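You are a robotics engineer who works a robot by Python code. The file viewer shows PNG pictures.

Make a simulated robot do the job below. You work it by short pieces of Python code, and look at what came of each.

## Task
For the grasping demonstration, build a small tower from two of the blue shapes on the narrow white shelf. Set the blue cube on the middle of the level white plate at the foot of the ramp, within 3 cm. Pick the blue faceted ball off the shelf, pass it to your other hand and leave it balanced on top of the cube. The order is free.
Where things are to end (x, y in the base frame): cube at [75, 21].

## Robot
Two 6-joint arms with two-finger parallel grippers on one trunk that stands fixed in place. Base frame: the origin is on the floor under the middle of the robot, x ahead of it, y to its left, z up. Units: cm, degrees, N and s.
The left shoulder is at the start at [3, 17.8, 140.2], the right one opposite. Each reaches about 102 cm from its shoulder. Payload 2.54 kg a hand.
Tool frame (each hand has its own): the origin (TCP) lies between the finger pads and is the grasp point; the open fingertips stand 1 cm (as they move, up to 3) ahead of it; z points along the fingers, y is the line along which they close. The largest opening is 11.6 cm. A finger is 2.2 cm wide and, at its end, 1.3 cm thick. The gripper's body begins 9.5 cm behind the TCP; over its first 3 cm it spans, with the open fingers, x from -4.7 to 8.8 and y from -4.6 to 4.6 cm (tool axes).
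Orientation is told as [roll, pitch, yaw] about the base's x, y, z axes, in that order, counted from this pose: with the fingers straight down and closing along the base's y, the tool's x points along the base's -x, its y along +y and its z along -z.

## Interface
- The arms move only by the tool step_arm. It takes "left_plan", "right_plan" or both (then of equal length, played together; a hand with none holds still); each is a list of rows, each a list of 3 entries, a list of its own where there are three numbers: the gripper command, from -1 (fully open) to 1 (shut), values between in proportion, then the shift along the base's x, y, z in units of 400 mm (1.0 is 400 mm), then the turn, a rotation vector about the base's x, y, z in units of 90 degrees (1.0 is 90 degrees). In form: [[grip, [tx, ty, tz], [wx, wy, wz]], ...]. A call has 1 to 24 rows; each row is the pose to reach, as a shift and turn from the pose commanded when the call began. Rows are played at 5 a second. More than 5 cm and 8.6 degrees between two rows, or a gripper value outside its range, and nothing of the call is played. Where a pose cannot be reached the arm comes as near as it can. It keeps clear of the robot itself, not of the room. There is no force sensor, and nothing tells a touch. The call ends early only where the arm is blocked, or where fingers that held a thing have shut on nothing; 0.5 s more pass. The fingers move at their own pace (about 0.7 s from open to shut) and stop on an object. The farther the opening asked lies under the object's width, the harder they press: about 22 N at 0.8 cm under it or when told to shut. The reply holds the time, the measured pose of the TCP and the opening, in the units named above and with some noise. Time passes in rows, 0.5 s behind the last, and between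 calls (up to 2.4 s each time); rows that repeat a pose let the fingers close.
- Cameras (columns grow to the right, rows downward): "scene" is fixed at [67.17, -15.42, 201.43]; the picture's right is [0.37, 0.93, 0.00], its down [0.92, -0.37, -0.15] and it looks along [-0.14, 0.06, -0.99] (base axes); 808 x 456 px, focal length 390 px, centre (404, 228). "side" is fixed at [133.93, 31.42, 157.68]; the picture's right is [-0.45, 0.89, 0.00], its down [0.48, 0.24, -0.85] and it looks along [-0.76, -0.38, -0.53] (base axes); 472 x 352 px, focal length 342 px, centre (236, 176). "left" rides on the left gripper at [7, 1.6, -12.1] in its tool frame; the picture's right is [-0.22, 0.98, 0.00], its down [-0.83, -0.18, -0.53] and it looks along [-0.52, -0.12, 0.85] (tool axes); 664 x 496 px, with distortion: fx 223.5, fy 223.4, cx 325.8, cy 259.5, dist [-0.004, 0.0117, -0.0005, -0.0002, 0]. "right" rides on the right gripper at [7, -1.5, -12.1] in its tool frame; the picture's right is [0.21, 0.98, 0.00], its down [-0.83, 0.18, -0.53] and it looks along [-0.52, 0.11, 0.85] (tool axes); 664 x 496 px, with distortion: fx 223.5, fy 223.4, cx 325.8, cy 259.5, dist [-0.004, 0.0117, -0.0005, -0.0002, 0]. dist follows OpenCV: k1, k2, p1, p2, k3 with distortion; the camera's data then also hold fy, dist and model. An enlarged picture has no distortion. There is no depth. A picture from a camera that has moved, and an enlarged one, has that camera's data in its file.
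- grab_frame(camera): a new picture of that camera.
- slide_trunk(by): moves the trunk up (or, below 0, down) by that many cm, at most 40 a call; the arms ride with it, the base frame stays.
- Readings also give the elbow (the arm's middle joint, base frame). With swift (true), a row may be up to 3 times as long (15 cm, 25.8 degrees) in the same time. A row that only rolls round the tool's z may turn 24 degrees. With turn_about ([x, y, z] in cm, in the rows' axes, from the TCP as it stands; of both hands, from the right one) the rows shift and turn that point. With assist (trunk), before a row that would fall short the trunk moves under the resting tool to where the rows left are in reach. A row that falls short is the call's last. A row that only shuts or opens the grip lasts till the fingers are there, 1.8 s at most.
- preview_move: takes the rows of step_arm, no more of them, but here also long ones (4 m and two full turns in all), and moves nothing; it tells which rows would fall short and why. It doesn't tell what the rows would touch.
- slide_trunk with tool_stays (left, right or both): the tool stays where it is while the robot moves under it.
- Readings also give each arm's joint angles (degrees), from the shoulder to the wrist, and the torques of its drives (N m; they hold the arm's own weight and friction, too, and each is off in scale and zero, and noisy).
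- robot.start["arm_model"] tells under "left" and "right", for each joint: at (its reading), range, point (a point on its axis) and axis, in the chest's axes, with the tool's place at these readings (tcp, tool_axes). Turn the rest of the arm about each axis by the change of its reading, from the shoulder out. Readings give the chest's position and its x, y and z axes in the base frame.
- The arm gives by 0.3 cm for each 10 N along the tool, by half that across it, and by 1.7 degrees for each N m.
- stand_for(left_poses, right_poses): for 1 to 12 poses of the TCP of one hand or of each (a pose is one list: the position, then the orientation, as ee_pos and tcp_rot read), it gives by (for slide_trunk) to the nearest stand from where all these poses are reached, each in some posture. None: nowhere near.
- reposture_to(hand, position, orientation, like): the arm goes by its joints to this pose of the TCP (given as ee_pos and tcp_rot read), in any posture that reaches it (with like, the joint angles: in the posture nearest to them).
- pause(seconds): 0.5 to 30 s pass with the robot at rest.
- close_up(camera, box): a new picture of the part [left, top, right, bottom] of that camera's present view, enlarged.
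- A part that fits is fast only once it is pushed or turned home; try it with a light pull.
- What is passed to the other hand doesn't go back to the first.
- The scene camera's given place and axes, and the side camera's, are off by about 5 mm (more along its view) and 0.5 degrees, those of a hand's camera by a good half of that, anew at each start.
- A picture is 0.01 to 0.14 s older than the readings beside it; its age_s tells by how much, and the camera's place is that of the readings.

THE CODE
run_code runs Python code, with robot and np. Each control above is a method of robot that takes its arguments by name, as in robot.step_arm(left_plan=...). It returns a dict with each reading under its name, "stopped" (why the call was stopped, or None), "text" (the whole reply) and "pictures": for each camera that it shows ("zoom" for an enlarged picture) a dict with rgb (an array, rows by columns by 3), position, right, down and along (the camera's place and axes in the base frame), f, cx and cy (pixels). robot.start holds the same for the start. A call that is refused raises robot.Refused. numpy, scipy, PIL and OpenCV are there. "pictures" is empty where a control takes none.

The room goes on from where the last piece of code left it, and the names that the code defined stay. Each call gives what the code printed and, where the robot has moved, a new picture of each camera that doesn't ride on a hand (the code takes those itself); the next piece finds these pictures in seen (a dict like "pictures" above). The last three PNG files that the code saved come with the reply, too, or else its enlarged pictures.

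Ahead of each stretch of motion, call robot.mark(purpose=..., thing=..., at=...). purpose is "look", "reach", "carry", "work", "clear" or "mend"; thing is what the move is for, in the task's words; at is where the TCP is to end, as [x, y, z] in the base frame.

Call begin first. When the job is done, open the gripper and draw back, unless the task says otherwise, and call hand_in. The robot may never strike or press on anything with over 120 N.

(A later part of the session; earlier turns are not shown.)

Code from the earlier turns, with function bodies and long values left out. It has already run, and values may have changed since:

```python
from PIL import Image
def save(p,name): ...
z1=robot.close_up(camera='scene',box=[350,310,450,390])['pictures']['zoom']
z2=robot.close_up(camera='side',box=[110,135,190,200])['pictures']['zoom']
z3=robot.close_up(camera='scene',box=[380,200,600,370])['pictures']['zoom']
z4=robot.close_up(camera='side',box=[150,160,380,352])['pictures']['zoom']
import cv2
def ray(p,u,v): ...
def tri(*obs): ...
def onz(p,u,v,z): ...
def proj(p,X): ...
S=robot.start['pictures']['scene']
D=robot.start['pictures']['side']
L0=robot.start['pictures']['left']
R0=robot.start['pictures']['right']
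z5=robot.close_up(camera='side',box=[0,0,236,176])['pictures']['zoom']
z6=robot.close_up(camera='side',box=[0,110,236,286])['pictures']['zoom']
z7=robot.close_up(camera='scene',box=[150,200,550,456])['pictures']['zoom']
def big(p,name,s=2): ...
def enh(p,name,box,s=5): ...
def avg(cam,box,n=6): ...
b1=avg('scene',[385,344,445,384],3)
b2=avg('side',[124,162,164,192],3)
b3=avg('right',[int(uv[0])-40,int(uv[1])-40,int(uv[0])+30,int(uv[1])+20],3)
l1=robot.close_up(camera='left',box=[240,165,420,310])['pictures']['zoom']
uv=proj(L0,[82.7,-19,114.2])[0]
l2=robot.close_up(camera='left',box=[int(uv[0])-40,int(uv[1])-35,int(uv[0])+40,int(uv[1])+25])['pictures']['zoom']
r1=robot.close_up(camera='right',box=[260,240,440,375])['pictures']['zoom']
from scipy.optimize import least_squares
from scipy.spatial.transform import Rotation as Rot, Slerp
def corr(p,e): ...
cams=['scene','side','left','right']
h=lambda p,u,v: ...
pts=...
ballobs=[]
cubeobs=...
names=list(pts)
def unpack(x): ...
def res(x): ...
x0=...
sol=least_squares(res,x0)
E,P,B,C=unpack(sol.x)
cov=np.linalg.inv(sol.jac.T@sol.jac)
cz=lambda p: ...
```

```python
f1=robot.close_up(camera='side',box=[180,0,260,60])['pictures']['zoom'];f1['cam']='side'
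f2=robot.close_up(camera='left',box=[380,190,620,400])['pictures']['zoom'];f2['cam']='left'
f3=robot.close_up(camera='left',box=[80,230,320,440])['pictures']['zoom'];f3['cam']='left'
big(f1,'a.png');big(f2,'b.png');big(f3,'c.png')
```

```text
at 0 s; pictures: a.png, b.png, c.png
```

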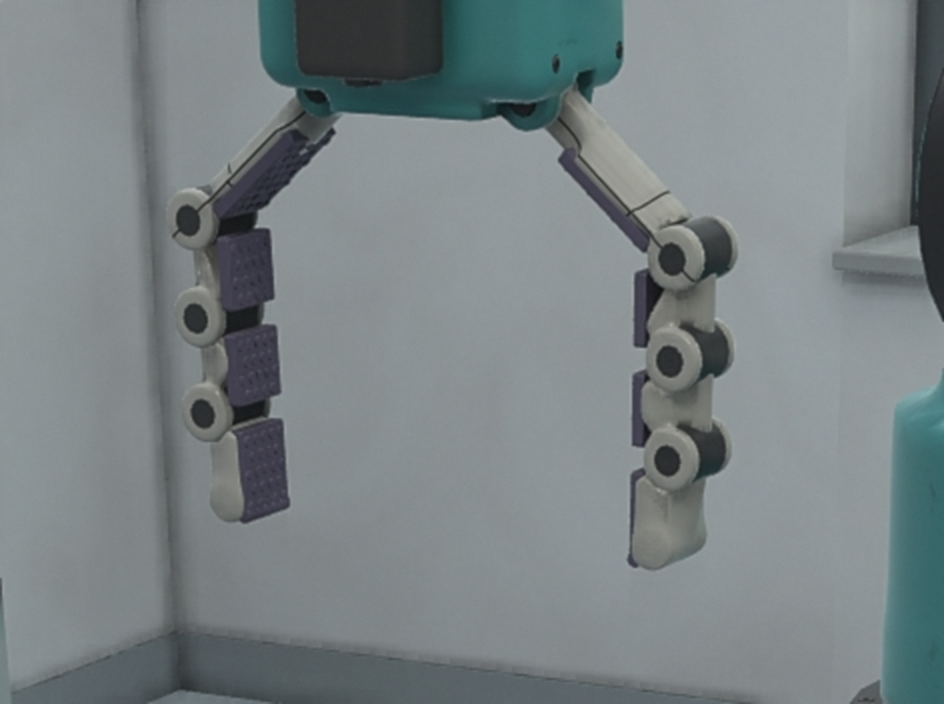

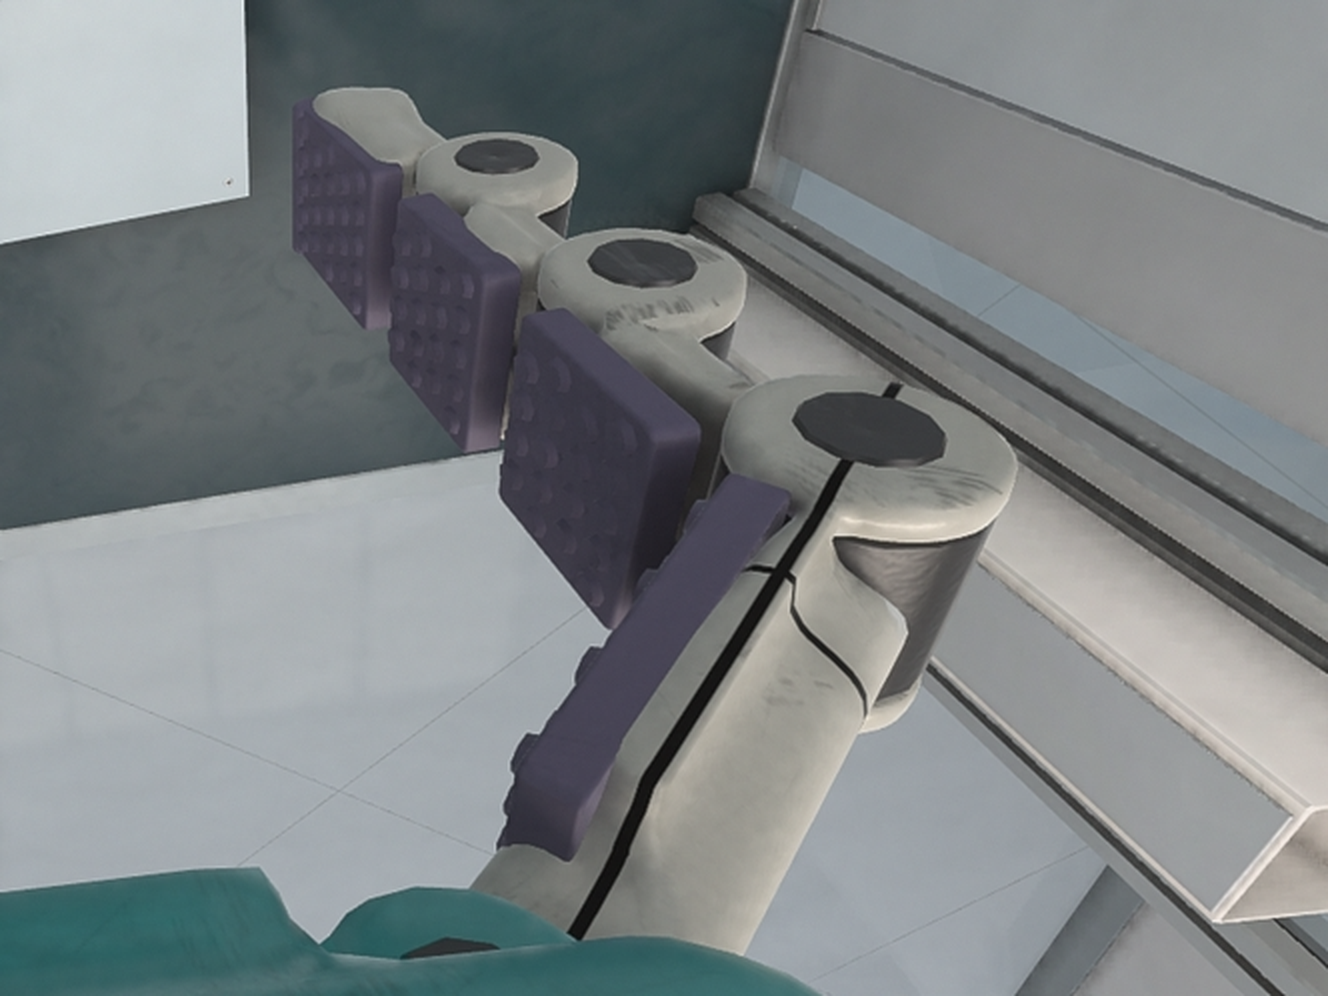

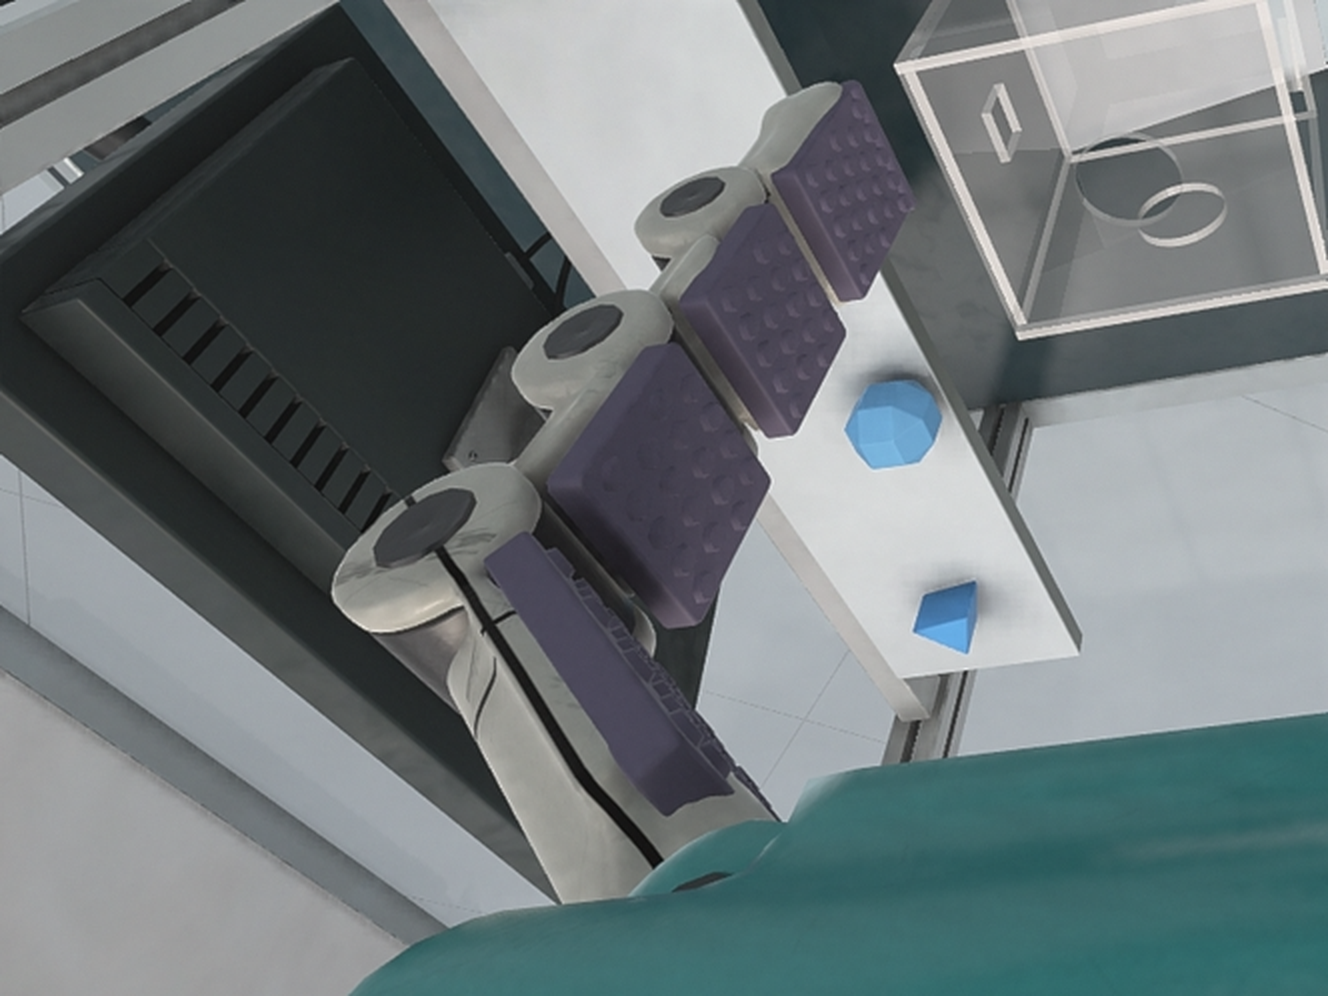

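```python
R00=np.diag([-1.,1,-1])
def Rt(rpy): return Rot.from_euler('xyz',rpy,degrees=True).as_matrix()@R00
def rpy(R): return Rot.from_matrix(R@R00.T).as_euler('xyz',degrees=True)
def onplane(p,u,v,X0,n):
    o,d=ray(p,u,v);return o+d*((X0-o)@n)/(d@n)
st=robot.start
def pose(r,hand): return np.array(r[hand+'_ee_pos'],float),Rt(r[hand+'_tcp_rot'])
def intool(p,u,v,T,ax,val):
    t,R=T;return R.T@(onplane(p,u,v,t+R[:,ax]*val,R[:,ax])-t)
TR=pose(st,'right');TL=pose(st,'left')
for n,u,v in(('base-',313,95),('j1-',187,219),('j2-',196,317),('j3-',202,412),('tip-',243,523),('base+',522,107),('j1+',672,259),('j2+',669,361),('j3+',667,461),('tip+',635,568)):
    print(n,intool(cz(f1),u/2,v/2,TR,0,-1.1))
for n,p,u,v in(('j1+',f2,869,428),('j2+',f2,642,262),('j3+',f2,497,155),('j1-',f3,424,528),('j2-',f3,583,331),('j3-',f3,692,196)):
    print(n,intool(cz(p),u/2,v/2,TL,0,1.1),intool(p,u/2,v/2,TL,0,1.1))
for n,p,u,v,y in(('tipA',f2,293,102,5.8),('tipB',f2,293,250,5.8),('tipA-',f3,860,82,-5.8),('tipB-',f3,915,207,-5.8),('rearA',f2,372,166,5.8),('rearB',f2,366,330,5.8)):
    print(n,intool(cz(p),u/2,v/2,TL,1,y),intool(p,u/2,v/2,TL,1,y))
```

```text
base- [-1.1  -3.37 -9.83]
j1- [-1.1  -7.43 -6.65]
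j2- [-1.1  -7.32 -4.25]
j3- [-1.1  -7.29 -1.86]
tip- [-1.1  -6.15  0.91]
base+ [-1.1   2.75 -9.87]
j1+ [-1.1   6.99 -6.64]
j2+ [-1.1   6.91 -4.24]
j3+ [-1.1   6.87 -1.83]
tip+ [-1.1   5.94  0.91]
j1+ [ 1.1   7.4  -6.52] [ 1.1   7.42 -6.39]
j2+ [ 1.1   7.35 -4.02] [ 1.1   7.36 -3.97]
j3+ [ 1.1  7.3 -1.5] [ 1.1   7.32 -1.54]
j1- [ 1.1  -7.52 -6.53] [ 1.1  -7.05 -6.36]
j2- [ 1.1  -7.48 -4.  ] [ 1.1  -6.99 -3.92]
j3- [ 1.1  -7.43 -1.48] [ 1.1  -6.93 -1.49]
tipA [1.26 5.8  0.65] [1.35 5.8  0.33]
tipB [-0.97  5.8   0.67] [-0.77  5.8   0.34]
tipA- [ 1.22 -5.8   0.67] [ 0.84 -5.8   1.44]
tipB- [-0.93 -5.8   0.54] [-1.38 -5.8   1.29]
rearA [ 1.45  5.8  -1.84] [ 1.53  5.8  -2.03]
rearB [-0.71  5.8  -1.85] [-0.53  5.8  -2.05]
at 0 s; pictures: none, as the robot has not moved
```

```python
def Rx(a):return Rot.from_euler('x',a,degrees=True).as_matrix()
def Ry(a):return Rot.from_euler('y',a,degrees=True).as_matrix()
def Rz(a):return Rot.from_euler('z',a,degrees=True).as_matrix()
def ik(hand,t,R,zs):
    sh=np.array([3,17.8 if hand=='left' else -17.8,zs]);w=t-24.5*R[:,2];d=w-sh
    q1=np.degrees(np.arctan2(d[1],d[0]));r=np.hypot(d[0],d[1])-10;Dd=np.hypot(r,d[2]);a,b=35.36,32.64
    A=np.degrees(np.arccos(np.clip((a*a+Dd*Dd-b*b)/(2*a*Dd),-1,1)));Bb=np.degrees(np.arccos(np.clip((b*b+Dd*Dd-a*a)/(2*b*Dd),-1,1)))
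    ph=np.degrees(np.arctan2(r,d[2]));q2,q4=ph-A,ph+Bb
    M=Rz(-q1)@R;z=M[:,2];q6=np.degrees(np.arccos(z[0]));q5=np.degrees(np.arctan2(z[1],-z[2]))
    N=(Rx(q5)@Ry(q6-90)@R00).T@M;q7=np.degrees(np.arctan2(N[1,0],N[0,0]))
    rad=Rz(q1)[:,0];el=sh+a*(rad*np.sin(np.radians(q2))+np.array([0,0,np.cos(np.radians(q2))]))
    return np.array([q1,q2,q4,q5,q6,q7]),[sh,el,w-10*rad,w]
print(ik('left',*TL,140.2)[0],ik('right',*TR,140.2)[0])
def at(c,R,d): return np.array(c,float)-R[:,2]*d,R
cube=C[:3].copy();ball=B[:3].copy();goal=np.array([74.7,20.6,81.69])
Gc=at(cube,Rt([0,-25,C[3]-90]),2.35);Pc=at(goal+[0,0,1.48],Rt([0,-25,0]),2.35)
Gb=at(ball,Rt([0,-40,B[3]]),1.7);Pb=at(goal+[0,0,5.2],Rt([0,-20,0]),1.7)
fl=lambda T:[float(x) for x in list(T[0])+list(rpy(T[1]))]
print(robot.stand_for(left_poses=[fl(Gc),fl(Pc),fl(Pb)],right_poses=[fl(Gb)])['text'])
zs=126.2
for n,hd,T in(('Gc','left',Gc),('Pc','left',Pc),('Gb','right',Gb),('Pb','left',Pb)):print(n,ik(hd,*T,zs))
# handover: ball frame; right tool in ball frame; left tool in ball frame
RbR=Rt([0,-40,0])
from scipy.optimize import minimize
Bx=np.array([1,0,1])/2**.5;Cx=np.array([1,0,-1])/2**.5
for sy in(1,-1):
  for sb in(1,-1):
    up=np.array([0,sy,0.]);yy=sb*Bx;W=np.stack([np.cross(yy,up),yy,up],1) # placed-world axes in ball frame
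    RbL=W@Rt([0,-20,0])
    ang=np.degrees(np.arccos(RbL[:,2]@RbR[:,2]))
    def poses(x):
        Rb=Rot.from_rotvec(x[:3]).as_matrix();c=np.array([68,2,122.])
        return at(c,Rb@RbR,1.7),at(c,Rb@RbL,1.7)
    def cost(x):
        a,b=poses(x);qa,ca=ik('right',*a,zs);qb,cb=ik('left',*b,zs)
        c=np.linalg.norm(qa-ik('right',*Gb,zs)[0])**2+1.5*np.linalg.norm(qb-ik('left',*Pb,zs)[0])**2
        for q in(qa,qb):c+=50*max(0,30-q[4])**2+50*max(0,q[4]-100)**2
        c+=300*max(0,26-(cb[3][1]-ca[3][1]))**2+300*max(0,120-ca[3][2])**2+300*max(0,120-cb[3][2])**2
        return c
    best=min((minimize(cost,np.random.randn(3)) for i in range(6)),key=lambda s:s.fun)
    a,b=poses(best.x);print(sy,sb,round(ang),round(best.fun**.5),'\n R',ik('right',*a,zs)[0],ik('right',*a,zs)[1][3],a[1].T.ravel(),'\n L',ik('left',*b,zs)[0],ik('left',*b,zs)[1][3],b[1].T.ravel())
```

```text
[ -9.76  12.07 103.05   0.    90.    -9.76] [-11.94  -9.66 117.    -0.02  90.1  -11.84]
by: -10.0
Gc (array([-27.41,  58.75, 101.87,  -6.95,  65.93,  16.65]), [array([  3. ,  17.8, 126.2]), array([ 29.84,   3.88, 144.54]), array([ 58.19, -10.82, 137.83]), array([ 67.07, -15.42, 137.83])])
Pc (array([  2.66,  74.34, 149.9 ,  -1.24,  65.03,   2.93]), [array([  3. ,  17.8, 126.2]), array([ 37.01,  19.38, 135.74]), array([ 53.36,  20.14, 107.5 ]), array([ 63.35,  20.6 , 107.5 ])])
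Gb (array([  0.03,  45.96, 120.29,  -1.82,  50.03,   2.83]), [array([  3. , -17.8, 126.2]), array([ 28.42, -17.79, 150.78]), array([ 56.6 , -17.77, 134.32]), array([ 66.6 , -17.77, 134.32])])
Pb (array([  2.56,  70.9 , 143.56,  -0.93,  70.02,   2.72]), [array([  3. ,  17.8, 126.2]), array([ 36.38,  19.29, 137.77]), array([ 55.75,  20.15, 111.51]), array([ 65.74,  20.6 , 111.51])])
1 1 110 156 
 R [ -0.27  54.08 105.91  51.49 101.27   2.95] [ 73.02 -18.13 138.  ] [-0.98 -0.12  0.16  0.05  0.63  0.78 -0.19  0.77 -0.61] 
 L [  5.81  48.18 115.93 -58.79  95.78  86.25] [ 68.37  24.45 135.51] [-0.12  0.51 -0.85  0.99  0.05 -0.11 -0.01 -0.86 -0.52]
1 -1 70 99 
 R [ 13.52  22.45 138.53  18.1   29.92  23.77] [ 46.87  -7.25 134.42] [-0.59  0.51 -0.63  0.02  0.79  0.62  0.81  0.35 -0.47] 
 L [  0.82  32.28 117.72 -41.49  74.52 -32.01] [ 60.77  18.62 140.92] [-0.81 -0.56  0.18 -0.52  0.53 -0.67  0.28 -0.63 -0.72]
-1 1 70 163 
 R [ 25.18  28.95 148.81 -53.44  27.55 -99.48] [ 42.84   0.93 129.22] [ 0.27 -0.39  0.88 -0.07 -0.92 -0.39  0.96  0.04 -0.28] 
 L [  6.    38.9  125.61 -60.54  80.66 -18.26] [ 61.42  23.94 134.71] [-0.9  -0.38  0.2  -0.35  0.39 -0.85  0.25 -0.84 -0.49]
-1 -1 110 200 
 R [ -2.2   59.78 108.45  62.37 106.24 123.86] [ 74.46 -20.55 133.67] [ 0.55  0.5   0.66  0.79 -0.08 -0.6  -0.25  0.86 -0.45] 
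 L [ -8.58  23.36 143.83 -29.89  27.    75.41] [ 45.8   11.34 132.31] [-0.    0.74 -0.68  0.53  0.58  0.62  0.85 -0.36 -0.39]
at 0 s; pictures: scene, side
```

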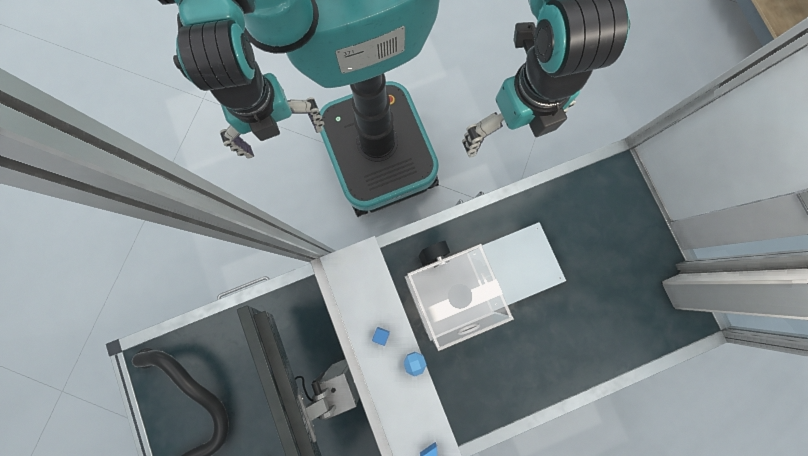

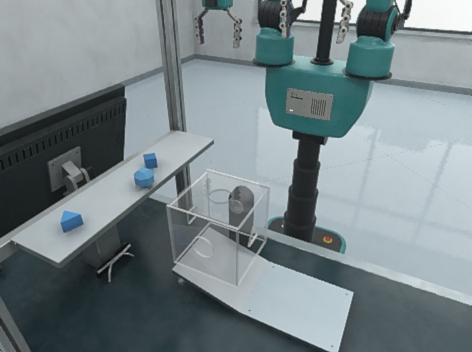

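```python
from math import comb
def gw(w): return float(np.clip(1-2*w/11.6,-1,1))
def bez(ps):
    ps=np.array(ps,float);n=len(ps)-1;u=np.linspace(0,1,400)
    Q=sum(comb(n,i)*((1-u)**(n-i)*u**i)[:,None]*ps[i] for i in range(n+1))
    Ls=np.r_[0,np.cumsum(np.linalg.norm(np.diff(Q,axis=0),axis=1))]+u*1e-9
    return lambda s:np.array([np.interp(s*Ls[-1],Ls,Q[:,k]) for k in range(3)])
def prof(n,a=.3):
    t=(np.arange(n)+.5)/n;v=np.minimum(1,np.minimum(t,1-t)/a);v=np.sin(v*np.pi/2);return np.cumsum(v)/v.sum()
def ramp(s,a,b): return float(np.clip((s-a)/(b-a),0,1))
def path(hand,T,g,n,via=(),rs=(0,1),gs=(0,1)):
    t0,R0_,g0=cmd[hand];f=bez([t0,*via,T[0]]);rv=Rot.from_matrix(T[1]@R0_.T).as_rotvec()
    g=g0 if g is None else g
    return [(f(s),Rot.from_rotvec(rv*ramp(s,*rs)).as_matrix()@R0_,g0+(g-g0)*ramp(s,*gs)) for s in prof(n)]
def rows(hand,pl):
    t0,R0_,_=cmd[hand]
    return [[float(g),[float(x) for x in (t-t0)/40],[float(x) for x in Rot.from_matrix(R@R0_.T).as_rotvec(degrees=True)/90]] for t,R,g in pl]
def steps(hand,pl):
    a=[cmd[hand]]+pl
    return round(max(np.linalg.norm(q[0]-p[0]) for p,q in zip(a,a[1:])),2),round(max(np.degrees(Rot.from_matrix(q[1]@p[1].T).magnitude()) for p,q in zip(a,a[1:])),2)
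def prev(**k):
    print({h_:steps(h_,p) for h_,p in k.items()});r=robot.preview_move(**{h_+'_plan':rows(h_,p) for h_,p in k.items()});print(r['text']);return r
def play(**k):
    global last
    last=robot.step_arm(**{h_+'_plan':rows(h_,p) for h_,p in k.items()})
    for h_,p in k.items(): cmd[h_]=p[-1];print('aim',h_,p[-1][0],rpy(p[-1][1]))
    print(last['stopped']);print(last['text']);return last
def back(T,d): return T[0]-T[1][:,2]*d,T[1]
robot.mark(purpose='reach',thing='blue cube',at=[float(x) for x in Gc[0]])
last=robot.slide_trunk(by=-14);print(last['text'])
cmd={h_:((np.array(last[h_+'_ee_pos'])+np.array(st[h_+'_ee_pos'])-[0,0,14])/2,Rt([0,0,0]),-1.) for h_ in('left','right')}
pre=back(Gc,7)
pl=path('left',pre,gw(6),15,via=[back(Gc,14)[0]],gs=(0,.8))
prev(left=pl)
up=np.array([0,1,0.]);W=np.stack([np.cross(Bx,up),Bx,up],1);RbL=W@Rt([0,-20,0])
Rbh=Ry(-20)@Rx(55)@Ry(45);hc=np.array([72,4,121.])
HR=at(hc,Rbh@RbR,1.7);HL=at(hc,Rbh@RbL,1.7)
print(ik('right',*HR,zs),ik('left',*HL,zs))
prev(left=[back(HL,10)+(gw(7.5),),HL+(gw(7.5),),HL+(gw(4.4),)],right=[HR+(gw(4.4),)]*3)
```

```text
clock: 2.3
left_ee_pos: [51.42, 9.48, 128.95]
left_tcp_rot: [0.0, 0.1, 0.0]
left_gripper_width: 11.59
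left_joint angles: [-9.8, 11.4, 0.0, 102.5, 0.0, 90.0, 9.8]
left_joint torques: [-0.2, -15.16, 1.55, -10.71, 0.01, -0.11, 0.03]
left_elbow: [9.86, 16.66, 160.86]
right_ee_pos: [35.32, -24.71, 121.69]
right_tcp_rot: [0.0, 0.1, -0.1]
right_gripper_width: 11.61
right_joint angles: [12.0, -10.5, 0.0, 116.6, 0.0, 90.0, -12.0]
right_joint torques: [-1.33, -9.22, 0.04, -10.71, -0.06, -0.03, 0.06]
right_elbow: [-3.34, -16.3, 161.0]
trunk travel left (down, up): [-31.0, 23.0]
chest position: [0.25, 0.02, 126.11]
chest axes: [[1.0, 0.0, -0.0018], [0.0, 1.0, 0.0003], [0.0018, -0.0003, 1.0]]
{'left': (np.float64(3.24), np.float64(4.17))}
every row is in reach
(array([  0.36,  48.43, 115.04,  55.2 ,  83.18, -16.17]), [array([  3. , -17.8, 126.2]), array([ 29.45, -17.63, 149.66]), array([ 59.03, -17.44, 135.85]), array([ 69.03, -17.38, 135.85])]) (array([  6.84,  46.35, 118.32, -57.21,  84.42, 110.37]), [array([  3. ,  17.8, 126.2]), array([ 28.4 ,  20.85, 150.61]), array([ 56.93,  24.27, 135.12]), array([ 66.86,  25.46, 135.12])])
{'left': (np.float64(18.78), np.float64(111.75)), 'right': (np.float64(45.54), np.float64(56.85))}
every row is in reach
at 2 s; pictures: scene, side
```

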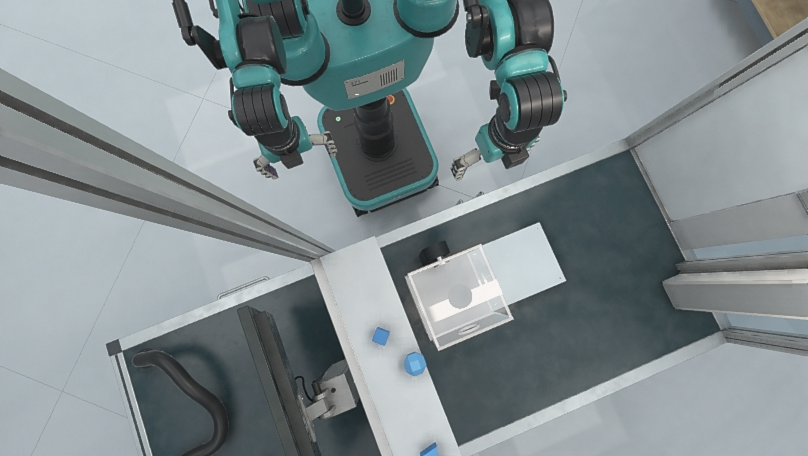

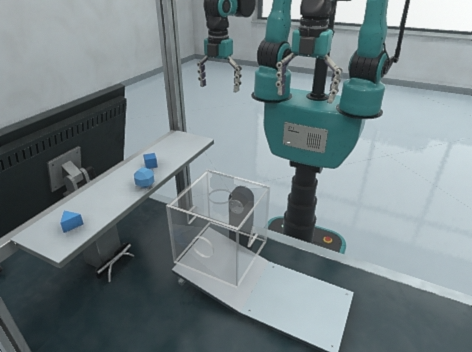

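```python
robot.mark(purpose='reach',thing='blue cube',at=[float(x) for x in Gc[0]])
play(left=pl)
def shot(cam,box=None):
    r=robot.grab_frame(camera=cam) if box is None else robot.close_up(camera=cam,box=[int(v) for v in box])
    p=r['pictures'][cam if box is None else 'zoom'];p['cam']=cam;return p
def zoom_at(cam,X,w):
    f=shot(cam);H,Wd=f['rgb'].shape[:2];u,v=proj(cz(f),X)[0];hh=w*H/Wd
    u=np.clip(u,w/2,Wd-w/2);v=np.clip(v,hh/2,H-hh/2)
    return shot(cam,[u-w/2,v-hh/2,u+w/2,v+hh/2])
g1=zoom_at('left',cube+[0,0,2],240);g2=zoom_at('side',cube+[0,0,4],90);g3=zoom_at('right',cube+[0,0,4],180)
big(g1,'a.png');big(g2,'b.png');big(g3,'c.png')
```

```text
aim left [ 72.52 -20.43 121.97] [  0.   -25.   -42.57]
None
clock: 6.5
left_ee_pos: [72.53, -20.23, 122.33]
left_tcp_rot: [0.0, -25.0, -42.5]
left_gripper_width: 5.96
left_joint angles: [-26.7, 48.7, 0.0, 98.3, 7.2, 65.9, -17.3]
left_joint torques: [0.26, -27.85, 1.64, -12.34, 0.25, -0.72, 0.08]
left_elbow: [26.67, 5.72, 149.57]
right_ee_pos: [35.36, -24.7, 121.52]
right_tcp_rot: [0.1, 0.1, -0.1]
right_gripper_width: 11.61
right_joint angles: [12.0, -10.6, 0.0, 116.6, 0.0, 90.0, -12.0]
right_joint torques: [-0.83, -9.45, 0.18, -10.87, -0.08, 0.06, 0.01]
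right_elbow: [-3.25, -16.83, 160.99]
left joints allow a turn about the tool's z of: [150.0, -190.0]
trunk travel left (down, up): [-31.0, 23.0]
chest position: [0.36, -0.17, 126.0]
chest axes: [[1.0, 0.0, -0.0026], [0.0, 1.0, 0.001], [0.0026, -0.001, 1.0]]
at 7 s; pictures: scene, side, a.png, b.png, c.png
```

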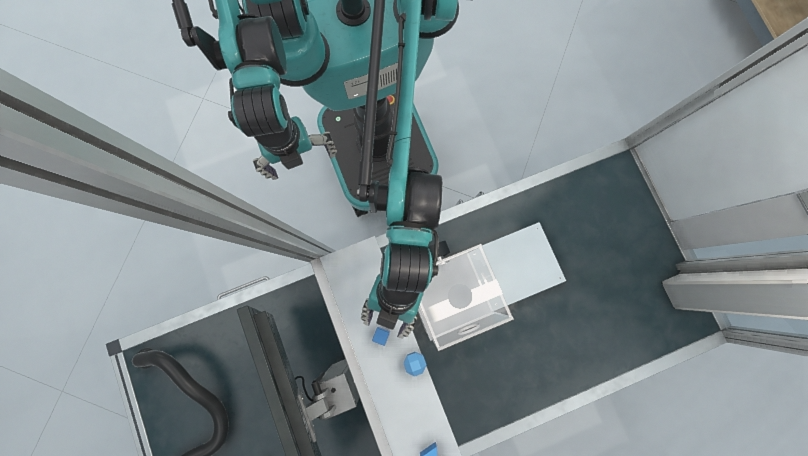

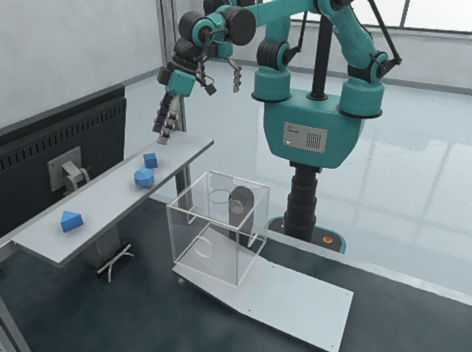

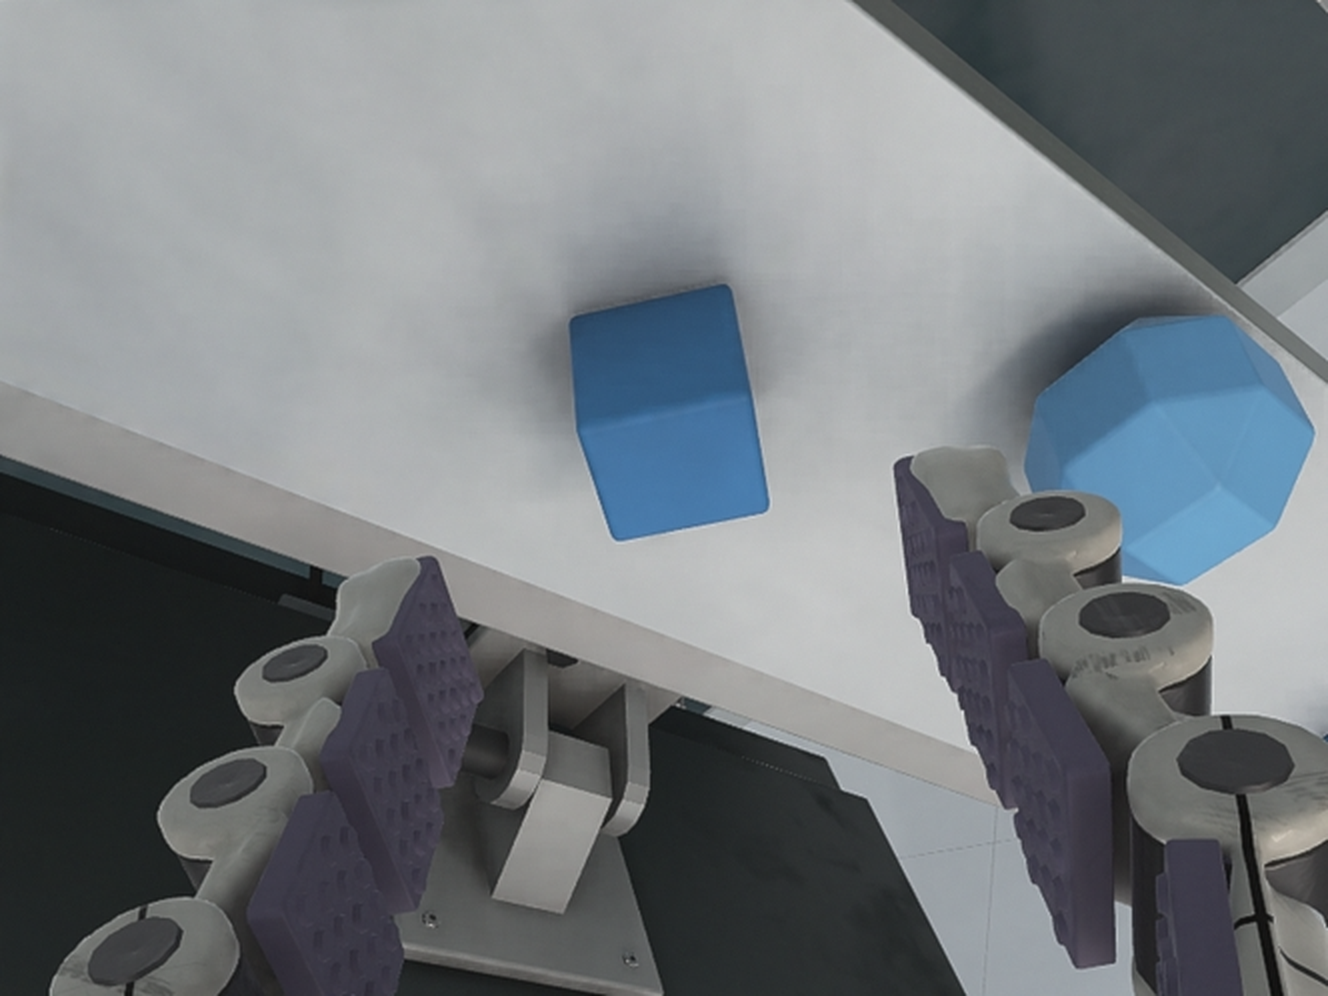

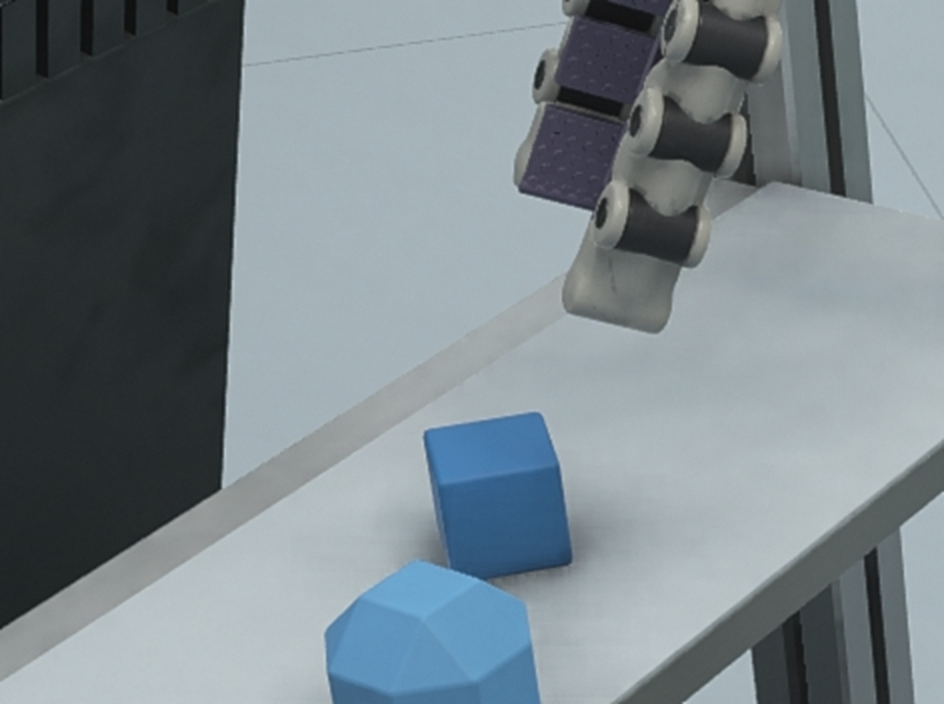

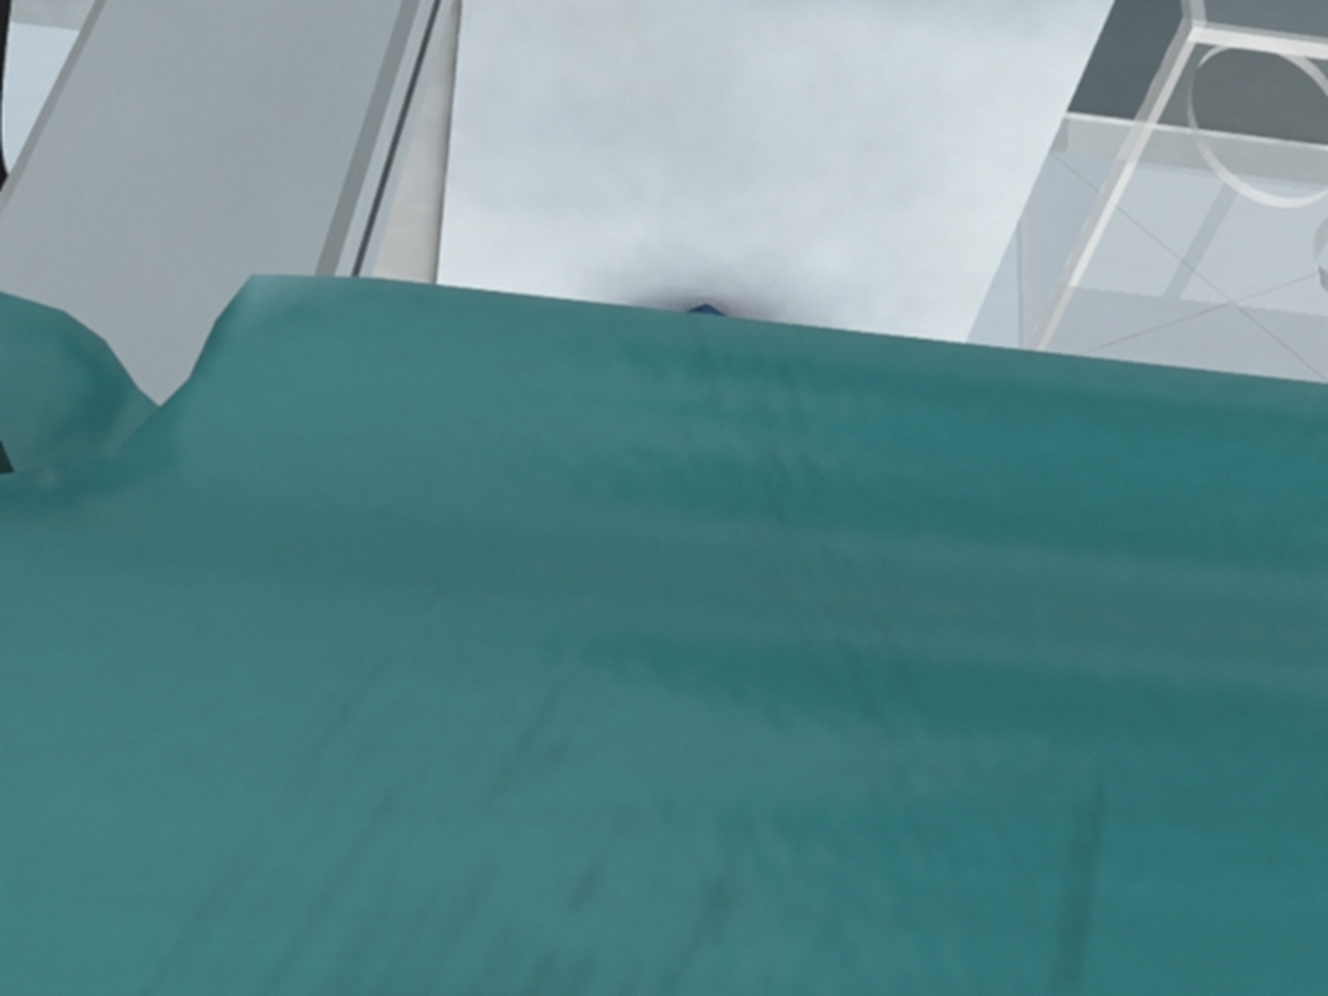

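```python
import itertools
from scipy.spatial import ConvexHull
from scipy import ndimage as ndi
def polyv(a,b): return np.array([np.array(p)*s for p in((a,b,b),(b,a,b),(b,b,a)) for s in itertools.product((1,-1),repeat=3)],float)
ballV=lambda a:polyv(a,a/2.4142)
cubeV=lambda a:polyv(a,a-.08)
def hull(p,V):
    uv=proj(p,V);return uv,ConvexHull(uv)
def edgepts(p,V,tol):
    # outline points of the blue thing near the model's outline
    im=ndi.gaussian_filter(np.asarray(p['rgb']).astype(float),(0.8,0.8,0))
    s=(im[...,2]-im[...,0])/(im[...,2]+im[...,0]+10)
    uv,H=hull(cz(p),V);out=[];vs=uv[H.vertices];c=vs.mean(0)
    for a,b in zip(vs,np.roll(vs,-1,0)):
        Ln=np.linalg.norm(b-a)
        if Ln<8: continue
        n=np.array([b[1]-a[1],a[0]-b[0]])/Ln;n*=np.sign(n@(a-c))
        for t in np.linspace(.15,.85,max(3,int(Ln/8))):
            k=np.arange(-tol,tol,.25);q=a+(b-a)*t+k[:,None]*n
            v=ndi.map_coordinates(s,[q[:,1]-.5,q[:,0]-.5],order=1,mode='nearest')
            if v[0]<.2 or v.min()>.16: continue
            i=np.argmax(v<.18);lo,hi=max(0,i-14),min(len(v)-1,i+14)
            mid=(v[lo]+v[hi])/2;j=lo+np.argmax(v[lo:hi+1]<mid);out.append(q[j])
    return np.array(out)
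def sres(p,V,ep):
    uv,H=hull(p,V);d=(ep@H.equations[:,:2].T+H.equations[:,2]).max(1)
    return d*np.linalg.norm(V.mean(0)-p['position'])/p['f']
def overlay(p,Vs,name,ep=None):
    im=cv2.resize(np.asarray(p['rgb']).astype(np.uint8),None,fx=2,fy=2,interpolation=cv2.INTER_CUBIC)
    for V in Vs:
        uv=proj(cz(p),V)*2;H=ConvexHull(V);vis=H.equations[:,:3]@cz(p)['position']+H.equations[:,3]>0
        for i,sx in enumerate(H.simplices):
            if vis[i]:
                for k,nb in enumerate(H.neighbors[i]):
                    if H.equations[i,:3]@H.equations[nb,:3]<.999:
                        a,b=np.delete(sx,k);cv2.line(im,tuple(int(x) for x in uv[a]),tuple(int(x) for x in uv[b]),(255,255,0),1,cv2.LINE_AA)
    if ep is not None:
        for q in ep: cv2.circle(im,(int(q[0]*2),int(q[1]*2)),2,(255,0,0),-1)
    Image.fromarray(im).save(name)
cV=lambda C:C[:3]+cubeV(C[4]+.04)@Rz(C[3]).T
bV=lambda B:B[:3]+ballV(B[4])@Rz(B[3]).T
sil=[(p,'c',edgepts(p,cV(C),14)) for p in(g1,g2,z1,b3)]+[(p,'b',edgepts(p,bV(B),14)) for p in(g1,b1,b3,l2)]
def res2(x):
    E_,P_,B_,C_=unpack(x);r=[res(x)]
    for p,k,ep in sil: r.append(sres(corr(p,E_[p['cam']]),cV(C_) if k=='c' else bV(B_),ep)/.06)
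    return np.concatenate(r)
sol=least_squares(res2,sol.x,loss='cauchy',f_scale=2);E,P,B,C=unpack(sol.x);print(E,P,B,C,sep='\n')
TL=pose(last,'left');print('cam now',g1['position'],'cam from reading',TL[0]+TL[1]@[7,1.6,-12.1])
for n,u,v in(('j3+',1047,514),('j3-',294,663),('j2+',1124,614),('j2-',228,783),('j1+',1235,762),('j1-',134,951)):print(n,intool(cz(g1),u/2,v/2,TL,0,1.2))
for n,u,v in(('tip+',894,461),('tip-',437,556)):print(n,intool(cz(g1),u/2,v/2,TL,0,1.1))
print('tip side',intool(cz(g2),519/2,191/2,TL,1,-3))
overlay(g1,[cV(C),bV(B)],'a.png',np.vstack([sil[0][2],sil[4][2]]))
r=robot.grab_frame(camera='left');print(r['text'])
```

```text
{'scene': array([ 0.04,  0.11,  0.58, -0.29,  0.58, -0.14]), 'side': array([-0.05, -0.04, -0.25, -0.25, -0.15, -0.18]), 'left': array([-0.53,  0.13, -0.07,  0.03,  0.02, -0.11]), 'right': array([ 0.11,  0.09,  0.5 ,  0.08, -0.06, -0.1 ])}
{'s1': array([66.45, 30.73, 81.64]), 's2': array([82.94, 30.71, 81.64]), 's3': array([82.91,  9.51, 81.64]), 's4': array([66.47,  9.53, 81.64]), 't1': array([ 65.16,   6.41, 108.32]), 't2': array([ 83.91,   6.39, 108.39]), 't3': array([ 83.81, -12.51, 108.52]), 't4': array([ 65.11, -12.64, 108.36]), 'sh': array([ 54.21, -16.48, 112.01])}
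[ 83.47 -18.45 114.23  -2.19   2.23   0.93]
[ 75.51 -23.14 113.48  47.03   1.43]
cam now [ 65.28 -11.27 130.35] cam from reading [ 65.16 -11.31 130.34]
j3+ [1.2  4.11 0.04]
j3- [ 1.2  -4.3   0.02]
j2+ [ 1.2   4.18 -2.31]
j2- [ 1.2  -4.35 -2.35]
j1+ [ 1.2   4.22 -4.71]
j1- [ 1.2  -4.42 -4.72]
tip+ [1.1  2.9  2.62]
tip- [ 1.1  -3.05  2.56]
tip side [-1.27 -3.    2.78]
taken
at 7 s; pictures: a.png
```

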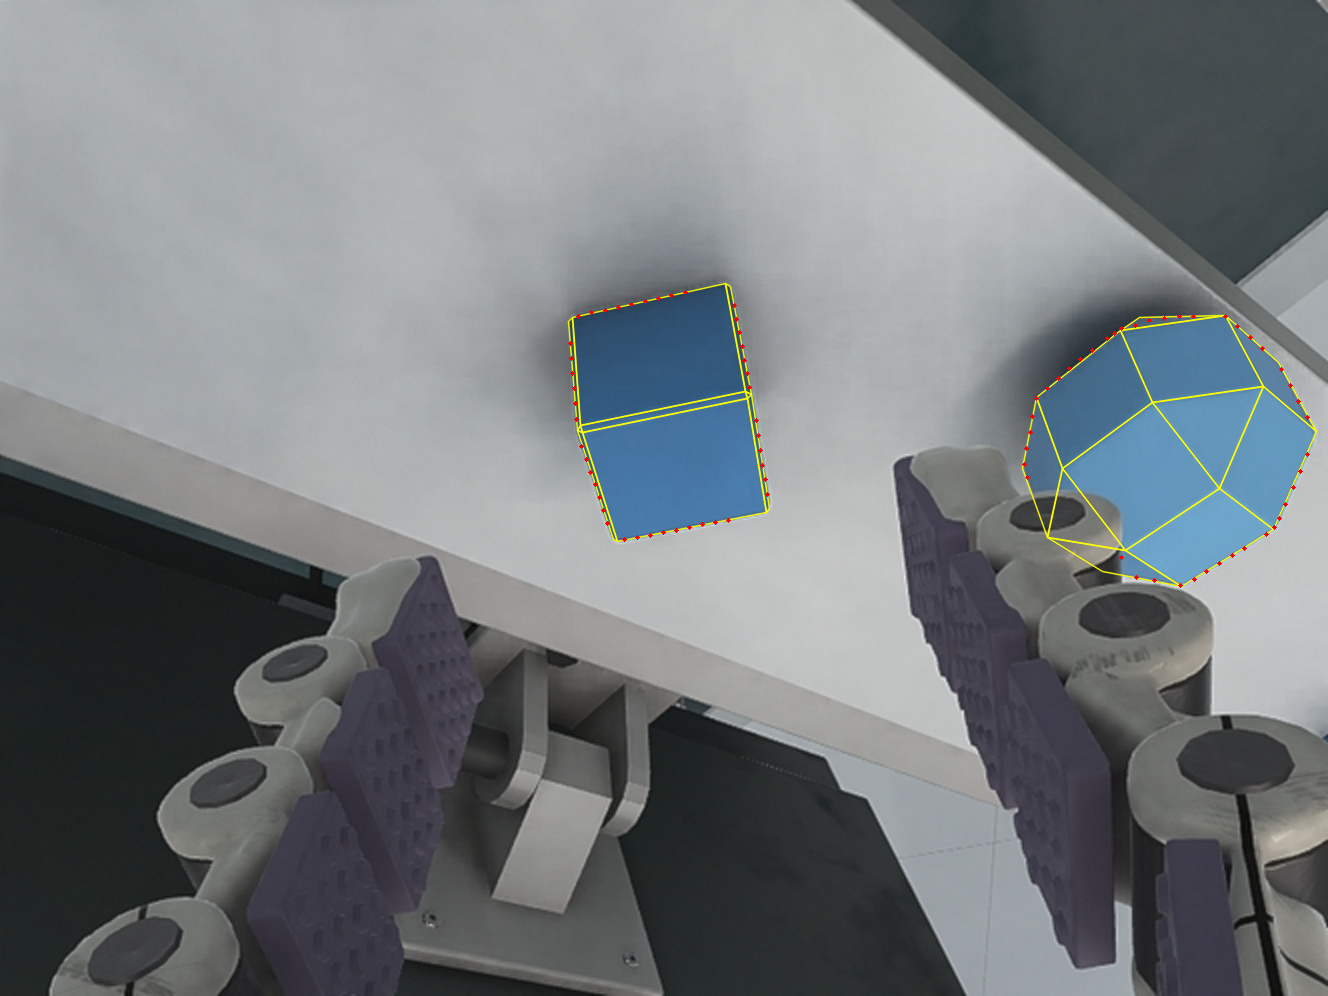

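```python
camoff={'left':np.array([7,1.6,-12.1]),'right':np.array([7,-1.5,-12.1])}
camR={h_:Rt(st[h_+'_tcp_rot']).T@np.stack([p['right'],p['down'],p['along']],1) for h_,p in(('left',L0),('right',R0))}
def tcp_of(p):
    h_=p['cam'];R=np.stack([p['right'],p['down'],p['along']],1)@camR[h_].T;R=Rot.from_matrix(R).as_matrix();return np.array(p['position'])-R@camoff[h_],R
def now(hand,n=4):
    Ts=[tcp_of(shot(hand)) for i in range(n)]
    return np.mean([t for t,R in Ts],0),Rot.from_matrix([R for t,R in Ts]).mean().as_matrix()
T=now('left');off=T[0]-cmd['left'][0];print(T[0],rpy(T[1]),off)
cube=C[:3].copy();Gc=at(cube,Rt([0,-25,C[3]-90]),2.3)
tg=(Gc[0]-.7*off,Gc[1])
pl=path('left',tg,None,6);pl.append(tg+(1.,))
robot.mark(purpose='reach',thing='blue cube',at=[float(x) for x in Gc[0]])
play(left=pl)
g1=zoom_at('left',cube,200);g2=zoom_at('side',cube+[0,0,2],80)
TG=now('left');print(TG[0],Gc[0],TG[1].T@(cube-TG[0]))
overlay(g1,[cV(C)],'a.png');overlay(g2,[cV(C),bV(B)],'b.png')
```

```text
[ 72.66 -20.18 122.35] [ -0.06 -25.01 -42.35] [0.15 0.25 0.38]
aim left [ 74.7  -22.65 115.3 ] [  0.   -25.   -42.97]
None
clock: 9.3
left_ee_pos: [74.59, -22.53, 115.48]
left_tcp_rot: [0.2, -25.1, -42.9]
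left_gripper_width: 2.96
left_joint angles: [-27.6, 57.5, 0.0, 102.6, 7.0, 65.6, -16.9]
left_joint torques: [0.17, -28.56, 1.68, -11.98, 0.25, -0.75, 0.06]
left_elbow: [29.34, 4.15, 145.4]
right_ee_pos: [35.37, -24.7, 121.52]
right_tcp_rot: [0.1, 0.1, -0.1]
right_gripper_width: 11.61
right_joint angles: [12.0, -10.6, 0.0, 116.6, 0.0, 90.0, -12.0]
right_joint torques: [-0.77, -9.3, 0.09, -10.82, -0.06, 0.05, 0.0]
right_elbow: [-3.25, -16.83, 160.99]
left joints allow a turn about the tool's z of: [150.0, -190.0]
trunk travel left (down, up): [-31.0, 23.0]
chest position: [0.38, -0.19, 126.0]
chest axes: [[1.0, 0.0, -0.0028], [0.0, 1.0, 0.0012], [0.0028, -0.0012, 1.0]]
[ 74.63 -22.63 115.48] [ 74.8  -22.48 115.57] [-0.05  0.22  2.23]
at 9 s; pictures: scene, side, a.png, b.png
```

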